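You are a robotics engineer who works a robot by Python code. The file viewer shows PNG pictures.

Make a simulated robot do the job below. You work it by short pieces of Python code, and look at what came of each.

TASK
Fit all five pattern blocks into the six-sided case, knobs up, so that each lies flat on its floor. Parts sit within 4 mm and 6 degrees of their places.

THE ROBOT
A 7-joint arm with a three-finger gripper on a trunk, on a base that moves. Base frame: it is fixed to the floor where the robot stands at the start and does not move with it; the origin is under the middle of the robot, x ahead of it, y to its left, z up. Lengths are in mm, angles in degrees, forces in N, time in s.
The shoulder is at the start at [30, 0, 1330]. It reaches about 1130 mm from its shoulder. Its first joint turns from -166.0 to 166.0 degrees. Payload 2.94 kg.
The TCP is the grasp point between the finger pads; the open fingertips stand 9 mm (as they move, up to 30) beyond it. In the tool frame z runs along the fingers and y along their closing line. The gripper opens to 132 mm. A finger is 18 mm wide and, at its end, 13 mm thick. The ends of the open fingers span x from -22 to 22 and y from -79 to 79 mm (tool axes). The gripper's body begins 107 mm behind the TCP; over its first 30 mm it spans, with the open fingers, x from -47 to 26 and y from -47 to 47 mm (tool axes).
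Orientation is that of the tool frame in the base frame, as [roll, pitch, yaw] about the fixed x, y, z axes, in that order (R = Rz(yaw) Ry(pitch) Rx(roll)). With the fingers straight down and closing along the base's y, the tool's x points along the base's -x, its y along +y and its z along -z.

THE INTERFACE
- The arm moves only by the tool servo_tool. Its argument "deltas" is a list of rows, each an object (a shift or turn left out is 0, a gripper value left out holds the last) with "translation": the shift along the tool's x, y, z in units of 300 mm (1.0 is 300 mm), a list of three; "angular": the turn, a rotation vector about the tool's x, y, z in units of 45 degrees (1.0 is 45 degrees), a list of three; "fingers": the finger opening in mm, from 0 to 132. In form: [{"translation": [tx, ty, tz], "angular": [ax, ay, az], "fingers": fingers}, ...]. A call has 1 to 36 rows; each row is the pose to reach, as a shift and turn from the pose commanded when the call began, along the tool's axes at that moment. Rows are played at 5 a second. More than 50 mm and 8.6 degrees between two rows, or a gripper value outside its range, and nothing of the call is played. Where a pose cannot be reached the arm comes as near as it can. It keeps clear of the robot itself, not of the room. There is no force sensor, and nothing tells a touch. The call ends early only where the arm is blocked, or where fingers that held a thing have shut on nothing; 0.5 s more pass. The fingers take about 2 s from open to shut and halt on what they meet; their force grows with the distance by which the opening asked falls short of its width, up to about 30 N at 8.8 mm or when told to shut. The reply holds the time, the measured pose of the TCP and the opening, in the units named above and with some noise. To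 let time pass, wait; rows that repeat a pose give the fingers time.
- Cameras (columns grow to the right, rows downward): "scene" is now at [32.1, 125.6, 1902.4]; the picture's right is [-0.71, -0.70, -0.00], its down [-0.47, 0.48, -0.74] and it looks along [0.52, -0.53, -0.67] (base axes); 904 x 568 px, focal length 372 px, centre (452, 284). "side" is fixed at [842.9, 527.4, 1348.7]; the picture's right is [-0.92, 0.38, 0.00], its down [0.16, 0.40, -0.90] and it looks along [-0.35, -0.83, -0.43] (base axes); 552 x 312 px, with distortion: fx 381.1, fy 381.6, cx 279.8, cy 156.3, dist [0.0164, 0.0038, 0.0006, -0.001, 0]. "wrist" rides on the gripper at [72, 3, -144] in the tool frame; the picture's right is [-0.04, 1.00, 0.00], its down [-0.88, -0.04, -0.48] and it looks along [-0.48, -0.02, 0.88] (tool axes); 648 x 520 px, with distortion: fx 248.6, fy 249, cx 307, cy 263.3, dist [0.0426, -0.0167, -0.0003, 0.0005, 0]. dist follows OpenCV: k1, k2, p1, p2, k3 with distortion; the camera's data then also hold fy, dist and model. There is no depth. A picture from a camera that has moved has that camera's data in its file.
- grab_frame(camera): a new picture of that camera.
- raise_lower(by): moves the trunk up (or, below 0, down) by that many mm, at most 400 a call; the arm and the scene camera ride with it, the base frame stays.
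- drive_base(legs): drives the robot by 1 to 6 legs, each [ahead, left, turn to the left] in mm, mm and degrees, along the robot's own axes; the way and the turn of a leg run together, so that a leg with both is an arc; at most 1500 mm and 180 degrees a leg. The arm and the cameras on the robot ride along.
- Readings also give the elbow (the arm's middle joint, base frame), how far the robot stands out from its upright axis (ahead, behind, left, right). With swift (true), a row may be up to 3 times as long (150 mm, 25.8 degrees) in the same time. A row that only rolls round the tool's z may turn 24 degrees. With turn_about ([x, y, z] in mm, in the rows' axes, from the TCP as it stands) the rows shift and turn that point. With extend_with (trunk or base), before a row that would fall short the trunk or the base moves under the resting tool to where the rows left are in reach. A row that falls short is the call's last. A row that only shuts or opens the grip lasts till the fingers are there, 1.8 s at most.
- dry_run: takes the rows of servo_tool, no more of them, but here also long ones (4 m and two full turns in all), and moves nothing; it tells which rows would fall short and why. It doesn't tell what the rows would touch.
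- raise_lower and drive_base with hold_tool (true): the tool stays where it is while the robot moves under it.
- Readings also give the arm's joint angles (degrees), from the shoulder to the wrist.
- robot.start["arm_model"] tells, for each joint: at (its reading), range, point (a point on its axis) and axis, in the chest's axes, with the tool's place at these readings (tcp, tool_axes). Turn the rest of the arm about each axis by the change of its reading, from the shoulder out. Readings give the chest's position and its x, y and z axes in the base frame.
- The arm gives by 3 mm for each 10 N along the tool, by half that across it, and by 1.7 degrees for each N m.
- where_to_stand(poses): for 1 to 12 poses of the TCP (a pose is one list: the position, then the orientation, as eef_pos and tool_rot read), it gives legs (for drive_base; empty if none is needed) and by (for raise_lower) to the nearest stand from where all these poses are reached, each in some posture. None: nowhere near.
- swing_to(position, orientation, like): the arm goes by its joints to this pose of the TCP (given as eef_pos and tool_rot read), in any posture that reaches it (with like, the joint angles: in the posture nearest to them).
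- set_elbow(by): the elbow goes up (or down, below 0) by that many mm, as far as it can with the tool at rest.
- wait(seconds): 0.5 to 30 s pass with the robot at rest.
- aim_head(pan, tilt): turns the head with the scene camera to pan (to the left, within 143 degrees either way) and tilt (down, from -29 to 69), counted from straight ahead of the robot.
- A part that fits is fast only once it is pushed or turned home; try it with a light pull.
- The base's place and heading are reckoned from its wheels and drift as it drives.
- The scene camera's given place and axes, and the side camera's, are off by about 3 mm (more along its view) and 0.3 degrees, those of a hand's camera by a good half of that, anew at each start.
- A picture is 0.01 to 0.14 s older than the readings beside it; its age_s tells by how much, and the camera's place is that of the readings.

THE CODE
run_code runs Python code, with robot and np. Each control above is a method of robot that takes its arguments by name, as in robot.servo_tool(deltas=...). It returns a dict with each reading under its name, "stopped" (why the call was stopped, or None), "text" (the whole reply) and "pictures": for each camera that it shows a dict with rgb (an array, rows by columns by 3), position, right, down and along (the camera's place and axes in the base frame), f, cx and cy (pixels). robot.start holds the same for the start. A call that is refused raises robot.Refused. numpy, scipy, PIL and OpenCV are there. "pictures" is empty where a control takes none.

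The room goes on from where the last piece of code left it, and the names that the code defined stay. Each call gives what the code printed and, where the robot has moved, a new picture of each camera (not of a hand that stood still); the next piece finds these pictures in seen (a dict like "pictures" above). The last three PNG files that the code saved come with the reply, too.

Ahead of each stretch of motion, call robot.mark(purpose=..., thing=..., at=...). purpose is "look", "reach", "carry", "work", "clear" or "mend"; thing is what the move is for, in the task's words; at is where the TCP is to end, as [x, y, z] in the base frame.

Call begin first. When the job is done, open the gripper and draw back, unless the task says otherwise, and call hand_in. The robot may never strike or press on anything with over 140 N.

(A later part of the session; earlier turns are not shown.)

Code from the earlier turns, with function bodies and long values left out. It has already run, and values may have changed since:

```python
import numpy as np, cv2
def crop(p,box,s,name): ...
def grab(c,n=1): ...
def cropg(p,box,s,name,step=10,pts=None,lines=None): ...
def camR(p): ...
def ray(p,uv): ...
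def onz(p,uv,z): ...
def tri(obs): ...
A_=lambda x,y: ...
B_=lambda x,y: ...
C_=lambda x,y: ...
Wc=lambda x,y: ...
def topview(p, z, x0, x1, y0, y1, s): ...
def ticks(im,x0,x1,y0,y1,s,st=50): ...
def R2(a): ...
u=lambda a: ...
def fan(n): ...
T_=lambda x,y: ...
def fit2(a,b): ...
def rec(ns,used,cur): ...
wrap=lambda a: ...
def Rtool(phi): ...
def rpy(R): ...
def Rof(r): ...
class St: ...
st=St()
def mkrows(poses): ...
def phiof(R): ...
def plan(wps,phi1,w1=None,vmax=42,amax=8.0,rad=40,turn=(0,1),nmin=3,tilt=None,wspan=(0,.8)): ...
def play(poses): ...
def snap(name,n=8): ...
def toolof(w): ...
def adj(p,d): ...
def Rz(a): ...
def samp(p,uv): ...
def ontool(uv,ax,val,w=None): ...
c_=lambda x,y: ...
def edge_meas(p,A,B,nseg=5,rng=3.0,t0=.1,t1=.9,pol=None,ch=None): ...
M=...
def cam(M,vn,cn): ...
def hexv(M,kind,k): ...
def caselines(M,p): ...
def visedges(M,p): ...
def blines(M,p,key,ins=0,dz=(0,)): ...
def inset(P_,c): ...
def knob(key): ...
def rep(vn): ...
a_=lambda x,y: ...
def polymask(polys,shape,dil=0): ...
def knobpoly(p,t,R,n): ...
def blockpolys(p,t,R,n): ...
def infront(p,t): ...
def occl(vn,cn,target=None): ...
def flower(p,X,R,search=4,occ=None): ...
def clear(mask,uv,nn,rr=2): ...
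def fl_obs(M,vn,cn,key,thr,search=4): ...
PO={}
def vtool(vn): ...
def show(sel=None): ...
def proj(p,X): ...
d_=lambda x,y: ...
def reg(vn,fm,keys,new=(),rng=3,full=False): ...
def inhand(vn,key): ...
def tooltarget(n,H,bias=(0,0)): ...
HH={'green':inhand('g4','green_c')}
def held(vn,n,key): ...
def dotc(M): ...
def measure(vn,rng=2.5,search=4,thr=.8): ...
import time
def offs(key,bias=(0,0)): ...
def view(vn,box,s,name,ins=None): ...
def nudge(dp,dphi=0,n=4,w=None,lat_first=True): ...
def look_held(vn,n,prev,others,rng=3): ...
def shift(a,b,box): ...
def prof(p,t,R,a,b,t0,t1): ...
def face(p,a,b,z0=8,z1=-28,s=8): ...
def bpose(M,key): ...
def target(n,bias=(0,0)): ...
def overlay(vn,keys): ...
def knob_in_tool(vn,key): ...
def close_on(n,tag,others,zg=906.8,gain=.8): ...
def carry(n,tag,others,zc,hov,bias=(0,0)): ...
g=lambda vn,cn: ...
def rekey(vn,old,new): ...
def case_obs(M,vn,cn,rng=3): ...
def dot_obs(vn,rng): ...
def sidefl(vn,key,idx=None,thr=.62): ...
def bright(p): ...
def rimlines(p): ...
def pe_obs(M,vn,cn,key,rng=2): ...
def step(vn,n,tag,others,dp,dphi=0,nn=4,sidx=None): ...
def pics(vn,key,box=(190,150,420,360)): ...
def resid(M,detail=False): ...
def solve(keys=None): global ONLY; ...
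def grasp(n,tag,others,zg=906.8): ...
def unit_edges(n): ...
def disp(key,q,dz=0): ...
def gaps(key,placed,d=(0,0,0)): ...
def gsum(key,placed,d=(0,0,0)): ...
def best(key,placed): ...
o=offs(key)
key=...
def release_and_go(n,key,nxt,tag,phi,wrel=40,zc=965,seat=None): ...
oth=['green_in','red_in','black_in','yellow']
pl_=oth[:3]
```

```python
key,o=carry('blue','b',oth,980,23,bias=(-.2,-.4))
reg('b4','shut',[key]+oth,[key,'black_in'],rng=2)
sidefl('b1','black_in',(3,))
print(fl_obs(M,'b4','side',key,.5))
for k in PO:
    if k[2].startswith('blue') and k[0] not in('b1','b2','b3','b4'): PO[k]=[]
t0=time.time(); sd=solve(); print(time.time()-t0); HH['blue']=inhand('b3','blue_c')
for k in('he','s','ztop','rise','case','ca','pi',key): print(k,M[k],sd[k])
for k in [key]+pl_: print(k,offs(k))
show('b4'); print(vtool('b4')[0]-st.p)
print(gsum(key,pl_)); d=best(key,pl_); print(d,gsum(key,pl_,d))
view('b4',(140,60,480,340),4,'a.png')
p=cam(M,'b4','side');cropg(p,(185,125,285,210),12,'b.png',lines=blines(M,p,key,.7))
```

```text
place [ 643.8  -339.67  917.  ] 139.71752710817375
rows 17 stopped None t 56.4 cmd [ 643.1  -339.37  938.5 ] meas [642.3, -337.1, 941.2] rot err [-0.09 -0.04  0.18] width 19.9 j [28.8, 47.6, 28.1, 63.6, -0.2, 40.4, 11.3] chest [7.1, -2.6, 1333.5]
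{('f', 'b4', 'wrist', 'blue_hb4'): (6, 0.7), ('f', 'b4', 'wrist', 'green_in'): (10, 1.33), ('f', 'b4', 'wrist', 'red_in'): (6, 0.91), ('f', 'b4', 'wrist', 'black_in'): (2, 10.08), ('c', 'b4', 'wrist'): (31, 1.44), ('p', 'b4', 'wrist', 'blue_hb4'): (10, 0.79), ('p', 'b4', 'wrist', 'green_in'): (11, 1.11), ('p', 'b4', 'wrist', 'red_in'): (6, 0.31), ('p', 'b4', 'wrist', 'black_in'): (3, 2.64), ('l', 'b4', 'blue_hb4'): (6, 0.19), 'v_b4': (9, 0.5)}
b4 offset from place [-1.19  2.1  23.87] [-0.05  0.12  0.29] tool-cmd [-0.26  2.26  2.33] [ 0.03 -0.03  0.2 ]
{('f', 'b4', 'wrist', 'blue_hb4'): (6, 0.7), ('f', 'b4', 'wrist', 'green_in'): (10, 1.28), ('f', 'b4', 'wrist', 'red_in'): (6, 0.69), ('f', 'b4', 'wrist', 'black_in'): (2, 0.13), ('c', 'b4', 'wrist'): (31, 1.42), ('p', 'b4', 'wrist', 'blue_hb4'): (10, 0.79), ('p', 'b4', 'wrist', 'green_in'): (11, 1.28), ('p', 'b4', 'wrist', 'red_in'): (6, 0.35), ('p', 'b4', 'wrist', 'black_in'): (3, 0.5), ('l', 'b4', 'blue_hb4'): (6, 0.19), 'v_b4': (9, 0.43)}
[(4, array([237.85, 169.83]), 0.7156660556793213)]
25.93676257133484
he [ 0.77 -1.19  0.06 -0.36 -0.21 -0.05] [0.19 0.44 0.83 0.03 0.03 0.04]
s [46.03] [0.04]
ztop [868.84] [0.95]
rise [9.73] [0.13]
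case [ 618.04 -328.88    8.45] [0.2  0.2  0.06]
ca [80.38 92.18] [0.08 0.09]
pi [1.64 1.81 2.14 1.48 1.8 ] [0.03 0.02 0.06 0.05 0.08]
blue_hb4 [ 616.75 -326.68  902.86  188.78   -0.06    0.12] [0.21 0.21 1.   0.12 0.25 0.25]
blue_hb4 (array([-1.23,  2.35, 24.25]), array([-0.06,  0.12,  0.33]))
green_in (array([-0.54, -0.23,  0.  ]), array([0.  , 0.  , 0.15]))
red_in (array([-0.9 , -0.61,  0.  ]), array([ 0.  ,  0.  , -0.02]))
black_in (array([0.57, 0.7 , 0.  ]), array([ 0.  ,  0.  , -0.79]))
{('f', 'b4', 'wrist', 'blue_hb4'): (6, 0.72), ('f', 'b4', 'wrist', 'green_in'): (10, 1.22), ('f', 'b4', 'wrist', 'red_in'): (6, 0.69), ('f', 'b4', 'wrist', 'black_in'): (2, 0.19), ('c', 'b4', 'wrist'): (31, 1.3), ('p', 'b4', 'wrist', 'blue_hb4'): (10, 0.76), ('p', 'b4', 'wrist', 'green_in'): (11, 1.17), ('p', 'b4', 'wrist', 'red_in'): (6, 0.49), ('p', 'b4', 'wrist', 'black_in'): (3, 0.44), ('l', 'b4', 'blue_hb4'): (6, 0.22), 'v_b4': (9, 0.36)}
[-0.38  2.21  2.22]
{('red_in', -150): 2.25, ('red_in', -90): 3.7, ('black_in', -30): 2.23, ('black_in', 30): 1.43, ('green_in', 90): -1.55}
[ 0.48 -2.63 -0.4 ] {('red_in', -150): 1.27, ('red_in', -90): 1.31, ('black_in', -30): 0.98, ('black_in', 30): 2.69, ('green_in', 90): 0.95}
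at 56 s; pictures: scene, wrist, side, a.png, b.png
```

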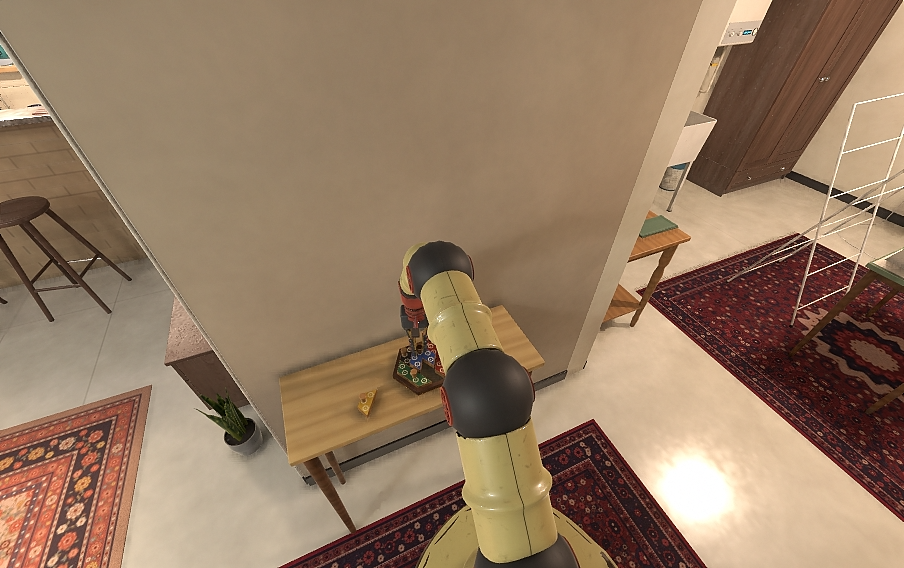

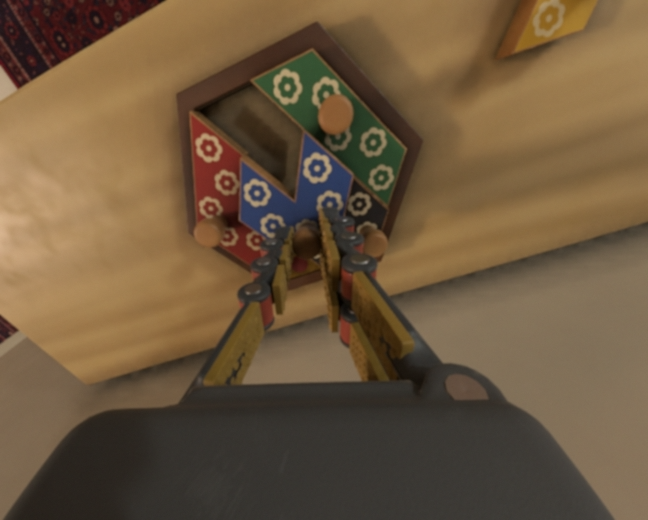

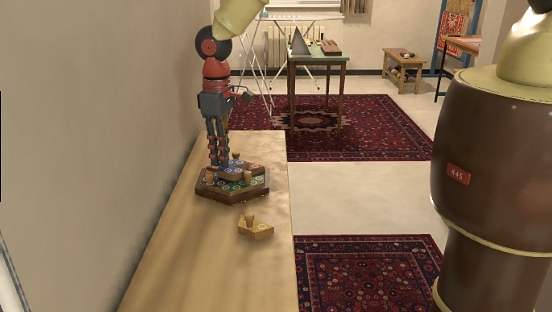

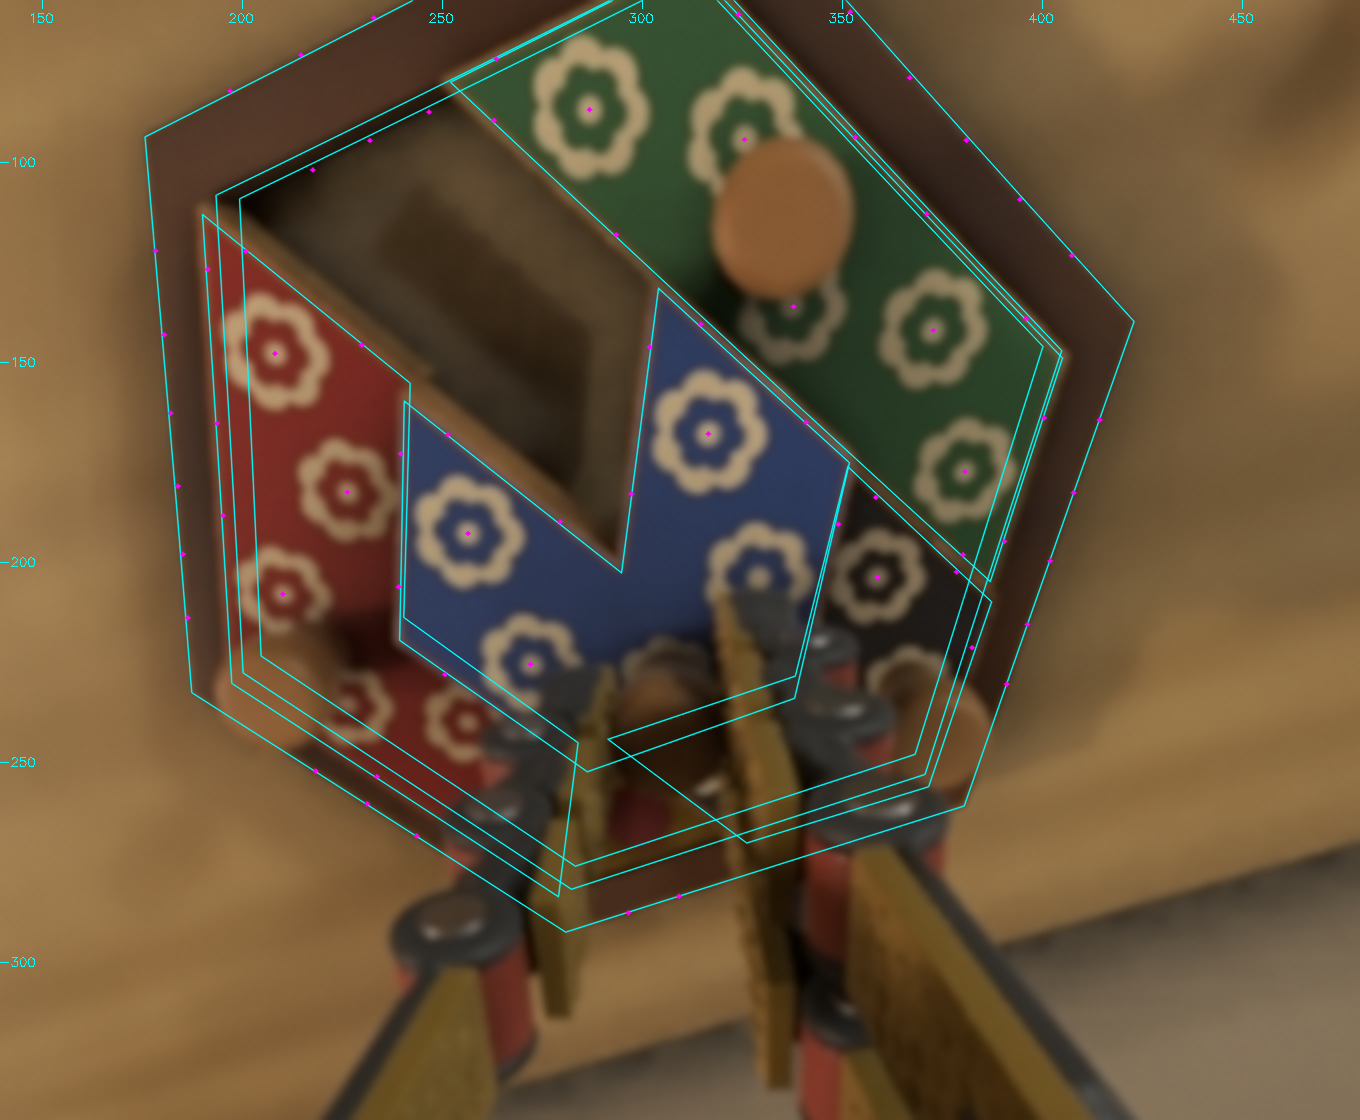

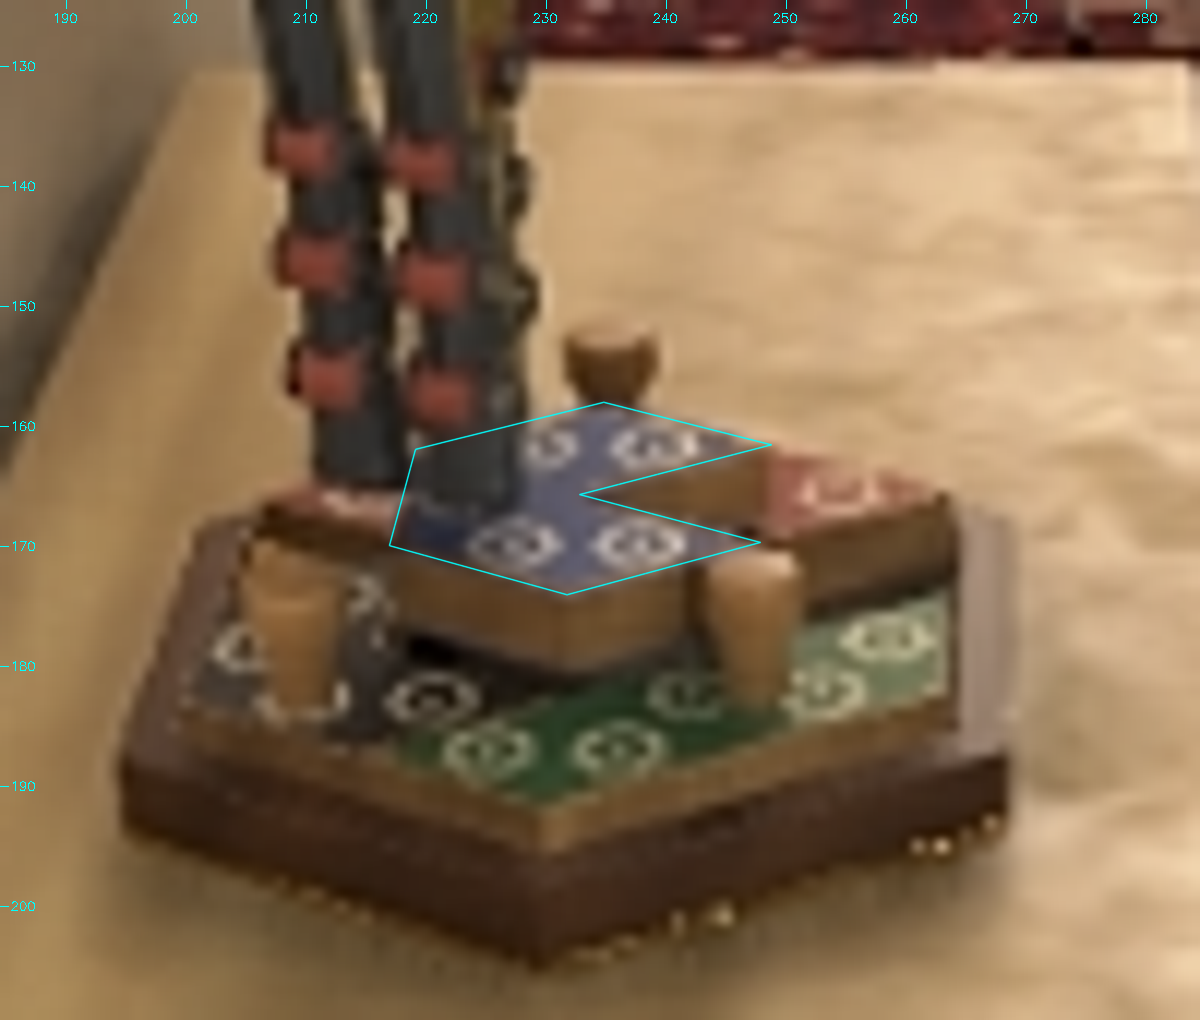

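```python
robot.mark(purpose='carry',thing='blue pattern block',at=(st.p+[1,-2,-24]).tolist())
key=step('b5','blue','b',oth,[.3,-1.6,-4.2],dphi=-.35,nn=3,sidx=(3,4)); pics('b5',key,(180,70,420,300))
print(gsum(key,pl_)); d=best(key,pl_); print(d,gsum(key,pl_,d))
```

```text
rows 3 stopped None t 58.0 cmd [ 643.4  -340.97  934.3 ] meas [643.1, -340.9, 936.1] rot err [-0.08 -0.19  0.03] width 19.9 j [29.1, 48.3, 28.0, 63.1, -0.1, 40.5, 11.5] chest [7.1, -2.7, 1333.5]
{('f', 'b5', 'wrist', 'blue_hb5'): (6, 0.72), ('f', 'b5', 'wrist', 'green_in'): (10, 0.92), ('f', 'b5', 'wrist', 'red_in'): (6, 0.71), ('f', 'b5', 'wrist', 'black_in'): (2, 0.37), ('c', 'b5', 'wrist'): (30, 1.29), ('p', 'b5', 'wrist', 'blue_hb5'): (10, 1.05), ('p', 'b5', 'wrist', 'green_in'): (14, 1.47), ('p', 'b5', 'wrist', 'red_in'): (6, 0.39), ('p', 'b5', 'wrist', 'black_in'): (3, 0.5), ('l', 'b5', 'blue_hb5'): (6, 0.24), 'v_b5': (9, 0.34)}
b5 offset from place [-0.94 -0.8  20.1 ] [-0.    0.2  -0.13] tool-cmd [-0.36  0.59  2.25] [0.04 0.05 0.07]
with side (array([-0.94, -0.81, 20.1 ]), array([ 0.  ,  0.2 , -0.13])) [-0.35  0.59  2.25]
in hand [(0, array([256.52, 192.88])), (1, array([272.15, 225.55])), (4, array([316.61, 167.99]))] [(0, array([256.49, 192.84])), (1, array([272.09, 225.51])), (4, array([316.78, 167.81]))]
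{('red_in', -150): 0.79, ('red_in', -90): 0.84, ('black_in', -30): 1.02, ('black_in', 30): 3.18, ('green_in', 90): 1.36}
[0.21 0.5  0.06] {('red_in', -150): 1.27, ('red_in', -90): 1.31, ('black_in', -30): 0.98, ('black_in', 30): 2.69, ('green_in', 90): 0.94}
at 58 s; pictures: scene, wrist, side, a.png, b.png
```

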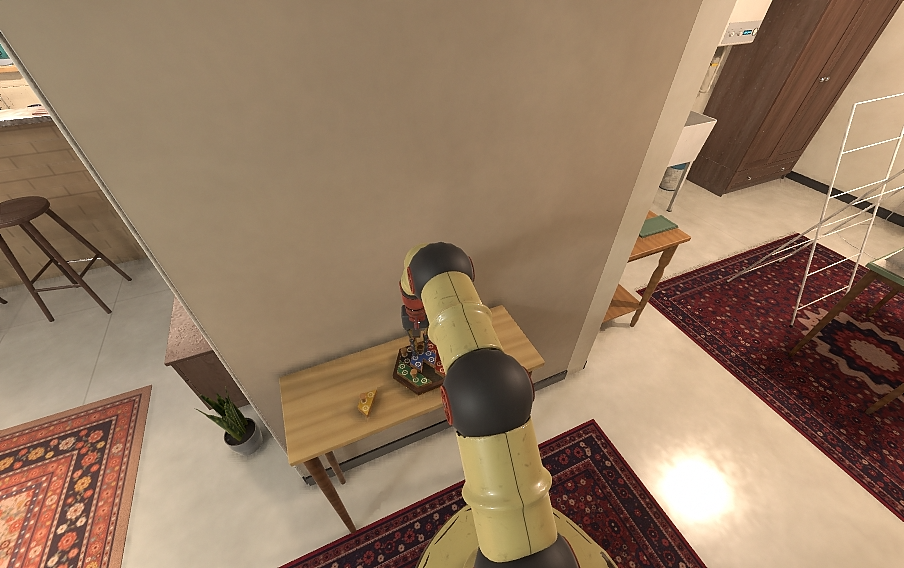

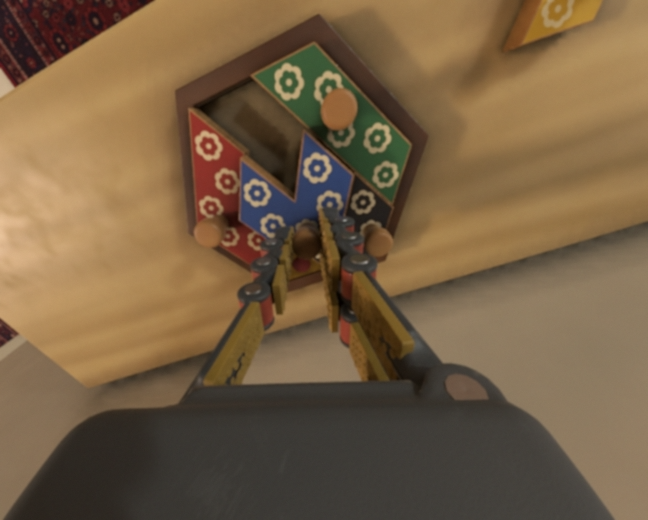

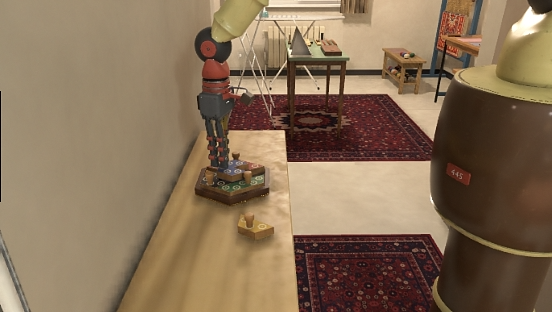

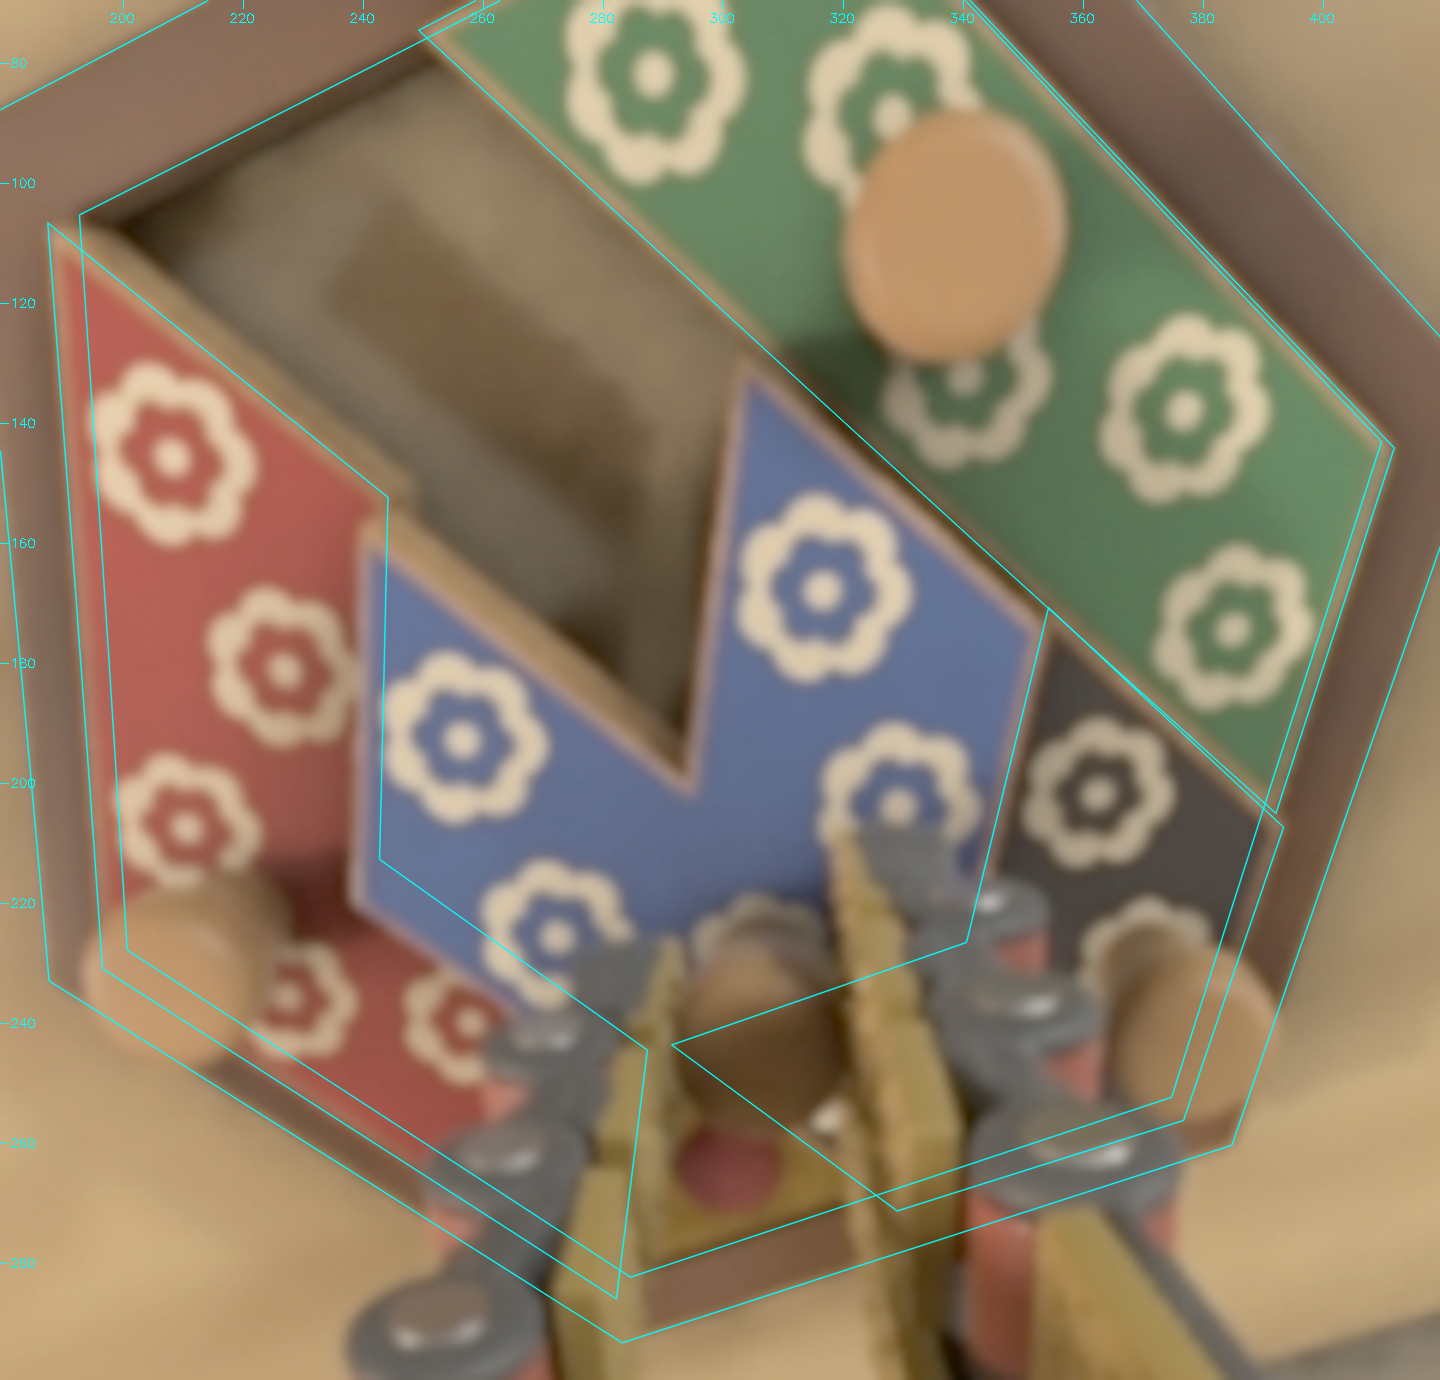

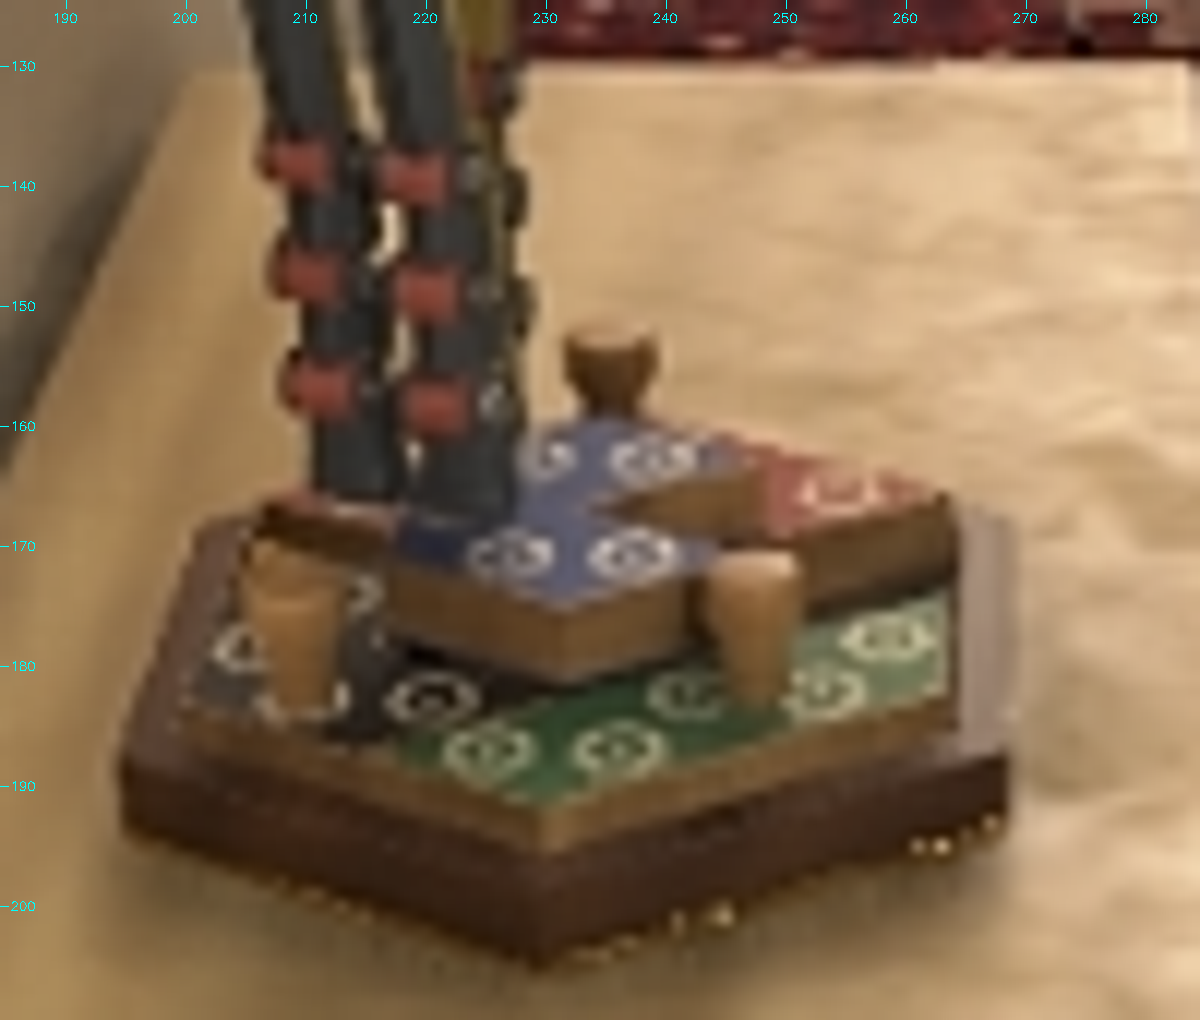

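```python
key=step('b6','blue','b',oth,[.05,.25,-7],nn=4,sidx=(3,4)); o=offs(key); print(gsum(key,pl_))
if o[0][2]<15.5 and np.abs(o[1][:2]).max()<1:
    d=(np.array([.05,-.65,-1.3])-o[0])*[.7,.6,1]
    key=step('b7','blue','b',oth,d,nn=5,sidx=(3,4)); print(gsum(key,pl_))
pics(key.split('_h')[1],key,(160,30,460,320))
```

```text
rows 4 stopped None t 59.4 cmd [ 643.45 -340.72  927.3 ] meas [644.1, -340.5, 928.7] rot err [-0.15 -0.12  0.03] width 19.9 j [29.1, 49.2, 28.0, 62.5, -0.1, 40.1, 11.5] chest [7.2, -2.7, 1333.5]
{('f', 'b6', 'wrist', 'blue_hb6'): (6, 0.59), ('f', 'b6', 'wrist', 'green_in'): (10, 1.0), ('f', 'b6', 'wrist', 'red_in'): (6, 0.91), ('f', 'b6', 'wrist', 'black_in'): (2, 0.57), ('c', 'b6', 'wrist'): (34, 1.41), ('p', 'b6', 'wrist', 'blue_hb6'): (9, 1.09), ('p', 'b6', 'wrist', 'green_in'): (14, 1.68), ('p', 'b6', 'wrist', 'red_in'): (6, 0.44), ('p', 'b6', 'wrist', 'black_in'): (3, 0.38), ('l', 'b6', 'blue_hb6'): (6, 0.26), 'v_b6': (9, 0.33)}
b6 offset from place [-0.27 -1.25 12.32] [-0.01  0.16 -0.16] tool-cmd [ 0.21 -0.03  1.5 ] [-0.01  0.02  0.07]
with side (array([-0.26, -1.26, 12.28]), array([-0.06,  0.14, -0.17])) [ 0.21 -0.03  1.49]
in hand [(0, array([256.52, 192.9 ])), (1, array([272.23, 225.57])), (4, array([316.65, 168.12]))] [(0, array([256.49, 192.84])), (1, array([272.09, 225.51])), (4, array([316.78, 167.81]))]
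{('red_in', -150): 1.05, ('red_in', -90): 0.27, ('black_in', -30): 0.2, ('black_in', 30): 2.92, ('green_in', 90): 1.91}
rows 5 stopped None t 60.5 cmd [ 643.66 -340.35  913.72] meas [645.4, -339.2, 916.8] rot err [-0.15 -0.12  0.03] width 19.9 j [29.0, 50.7, 27.9, 61.5, -0.2, 39.6, 11.6] chest [7.1, -2.5, 1333.6]
{('f', 'b7', 'wrist', 'blue_hb7'): (6, 0.37), ('f', 'b7', 'wrist', 'green_in'): (10, 0.63), ('f', 'b7', 'wrist', 'red_in'): (10, 0.57), ('f', 'b7', 'wrist', 'black_in'): (2, 1.34), ('c', 'b7', 'wrist'): (33, 1.43), ('p', 'b7', 'wrist', 'blue_hb7'): (10, 1.66), ('p', 'b7', 'wrist', 'green_in'): (14, 1.23), ('p', 'b7', 'wrist', 'red_in'): (10, 0.45), ('p', 'b7', 'wrist', 'black_in'): (4, 0.46), ('l', 'b7', 'blue_hb7'): (6, 0.38), 'v_b7': (9, 0.59)}
b7 offset from place [ 1.49 -0.75  0.14] [-0.09  0.28 -0.18] tool-cmd [1.85 0.1  2.8 ] [-0.06  0.09  0.07]
with side (array([ 1.49, -0.75,  0.15]), array([-0.08,  0.29, -0.18])) [1.85 0.1  2.8 ]
in hand [(0, array([256.41, 192.78])), (1, array([272.21, 225.63])), (4, array([316.61, 168.07]))] [(0, array([256.49, 192.84])), (1, array([272.09, 225.51])), (4, array([316.78, 167.81]))]
{('red_in', -150): 2.7, ('red_in', -90): 0.52, ('black_in', -30): -1.18, ('black_in', 30): 1.27, ('green_in', 90): 1.64}
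at 61 s; pictures: scene, wrist, side, a.png, b.png
```

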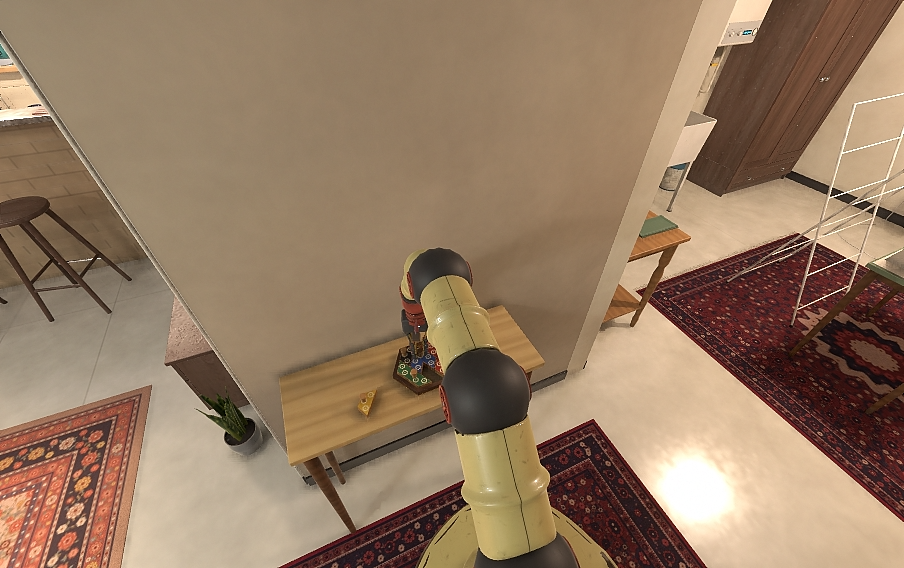

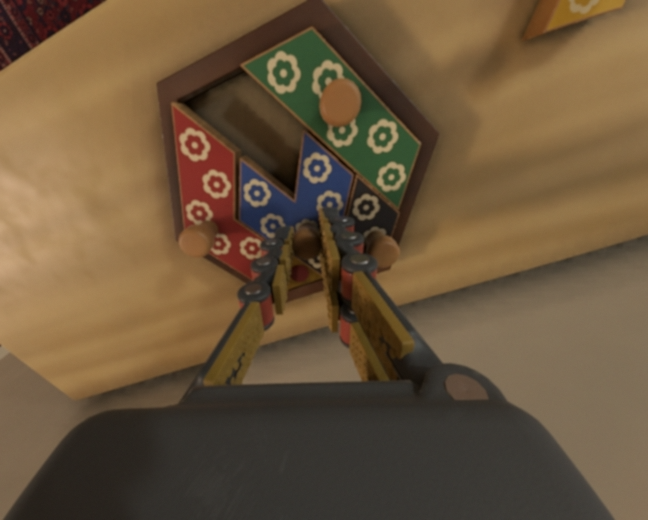

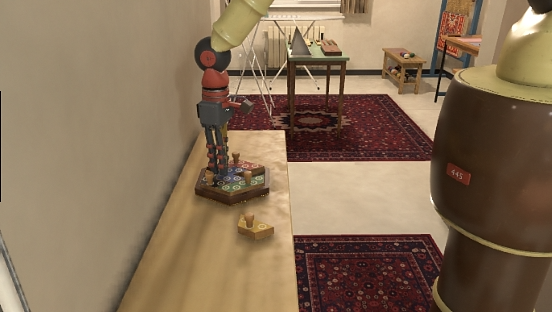

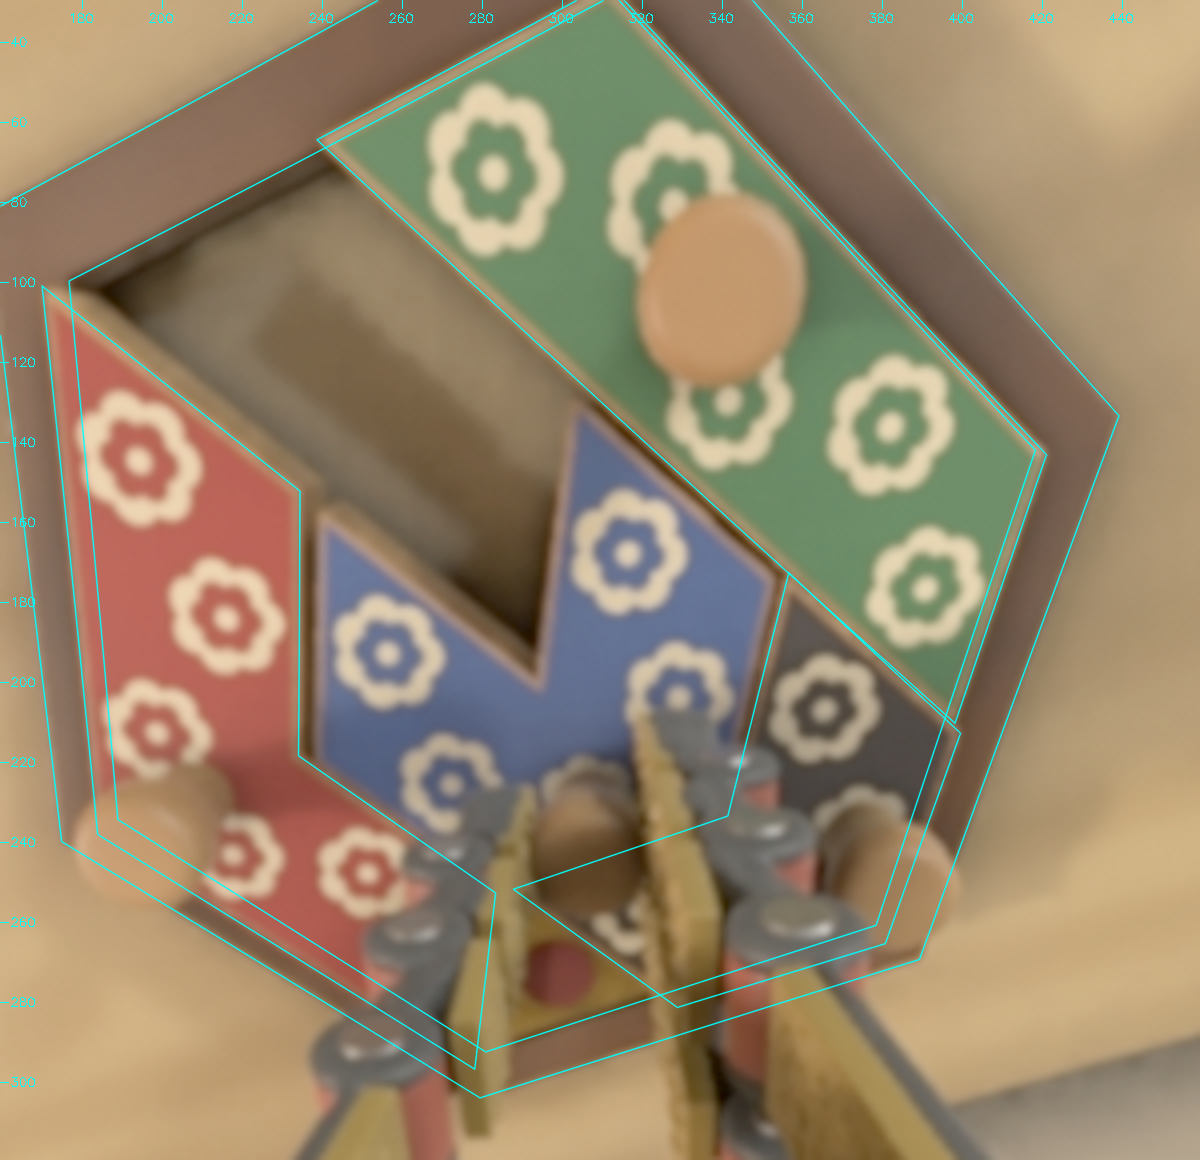

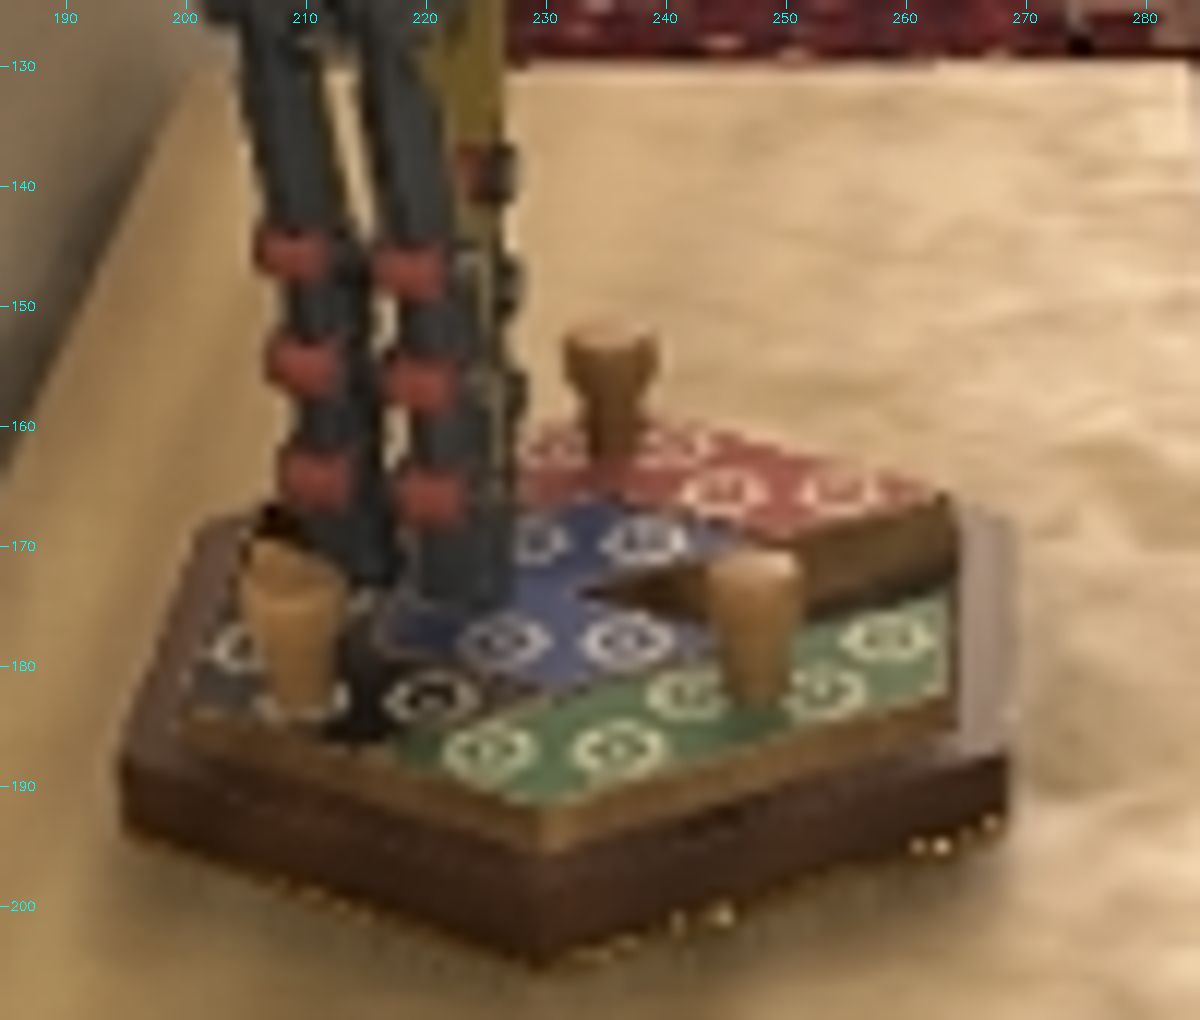

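```python
release_and_go('blue',key,'yellow','y',220,wrel=30)
overlay('y1',['green_in','red_in','blue_in','black_in','yellow'])
```

```text
rows 1 stopped None t 61.5 cmd [ 643.66 -340.35  913.72] meas [644.5, -339.7, 915.5] rot err [-0.01 -0.11  0.13] width 29.5 j [28.9, 50.8, 28.0, 61.5, -0.1, 39.5, 11.6] chest [7.2, -2.6, 1333.5]
rows 16 stopped None t 65.8 cmd [ 646.79 -109.7   934.  ] meas [646.6, -109.0, 935.4] rot err [ 0.11 -0.33  0.1 ] width 39.2 j [10.2, 38.6, 34.4, 74.9, 0.2, 31.8, -50.3] chest [7.7, -0.1, 1332.9]
y1 tool [ 647.48 -109.96  934.29] phi 219.97 err [ 0.69 -0.25  0.29] [-0.08 -0.13 -0.03] tilt [-0.13  0.12  0.  ]
at 66 s; pictures: scene, wrist, side, b.png, a.png
```

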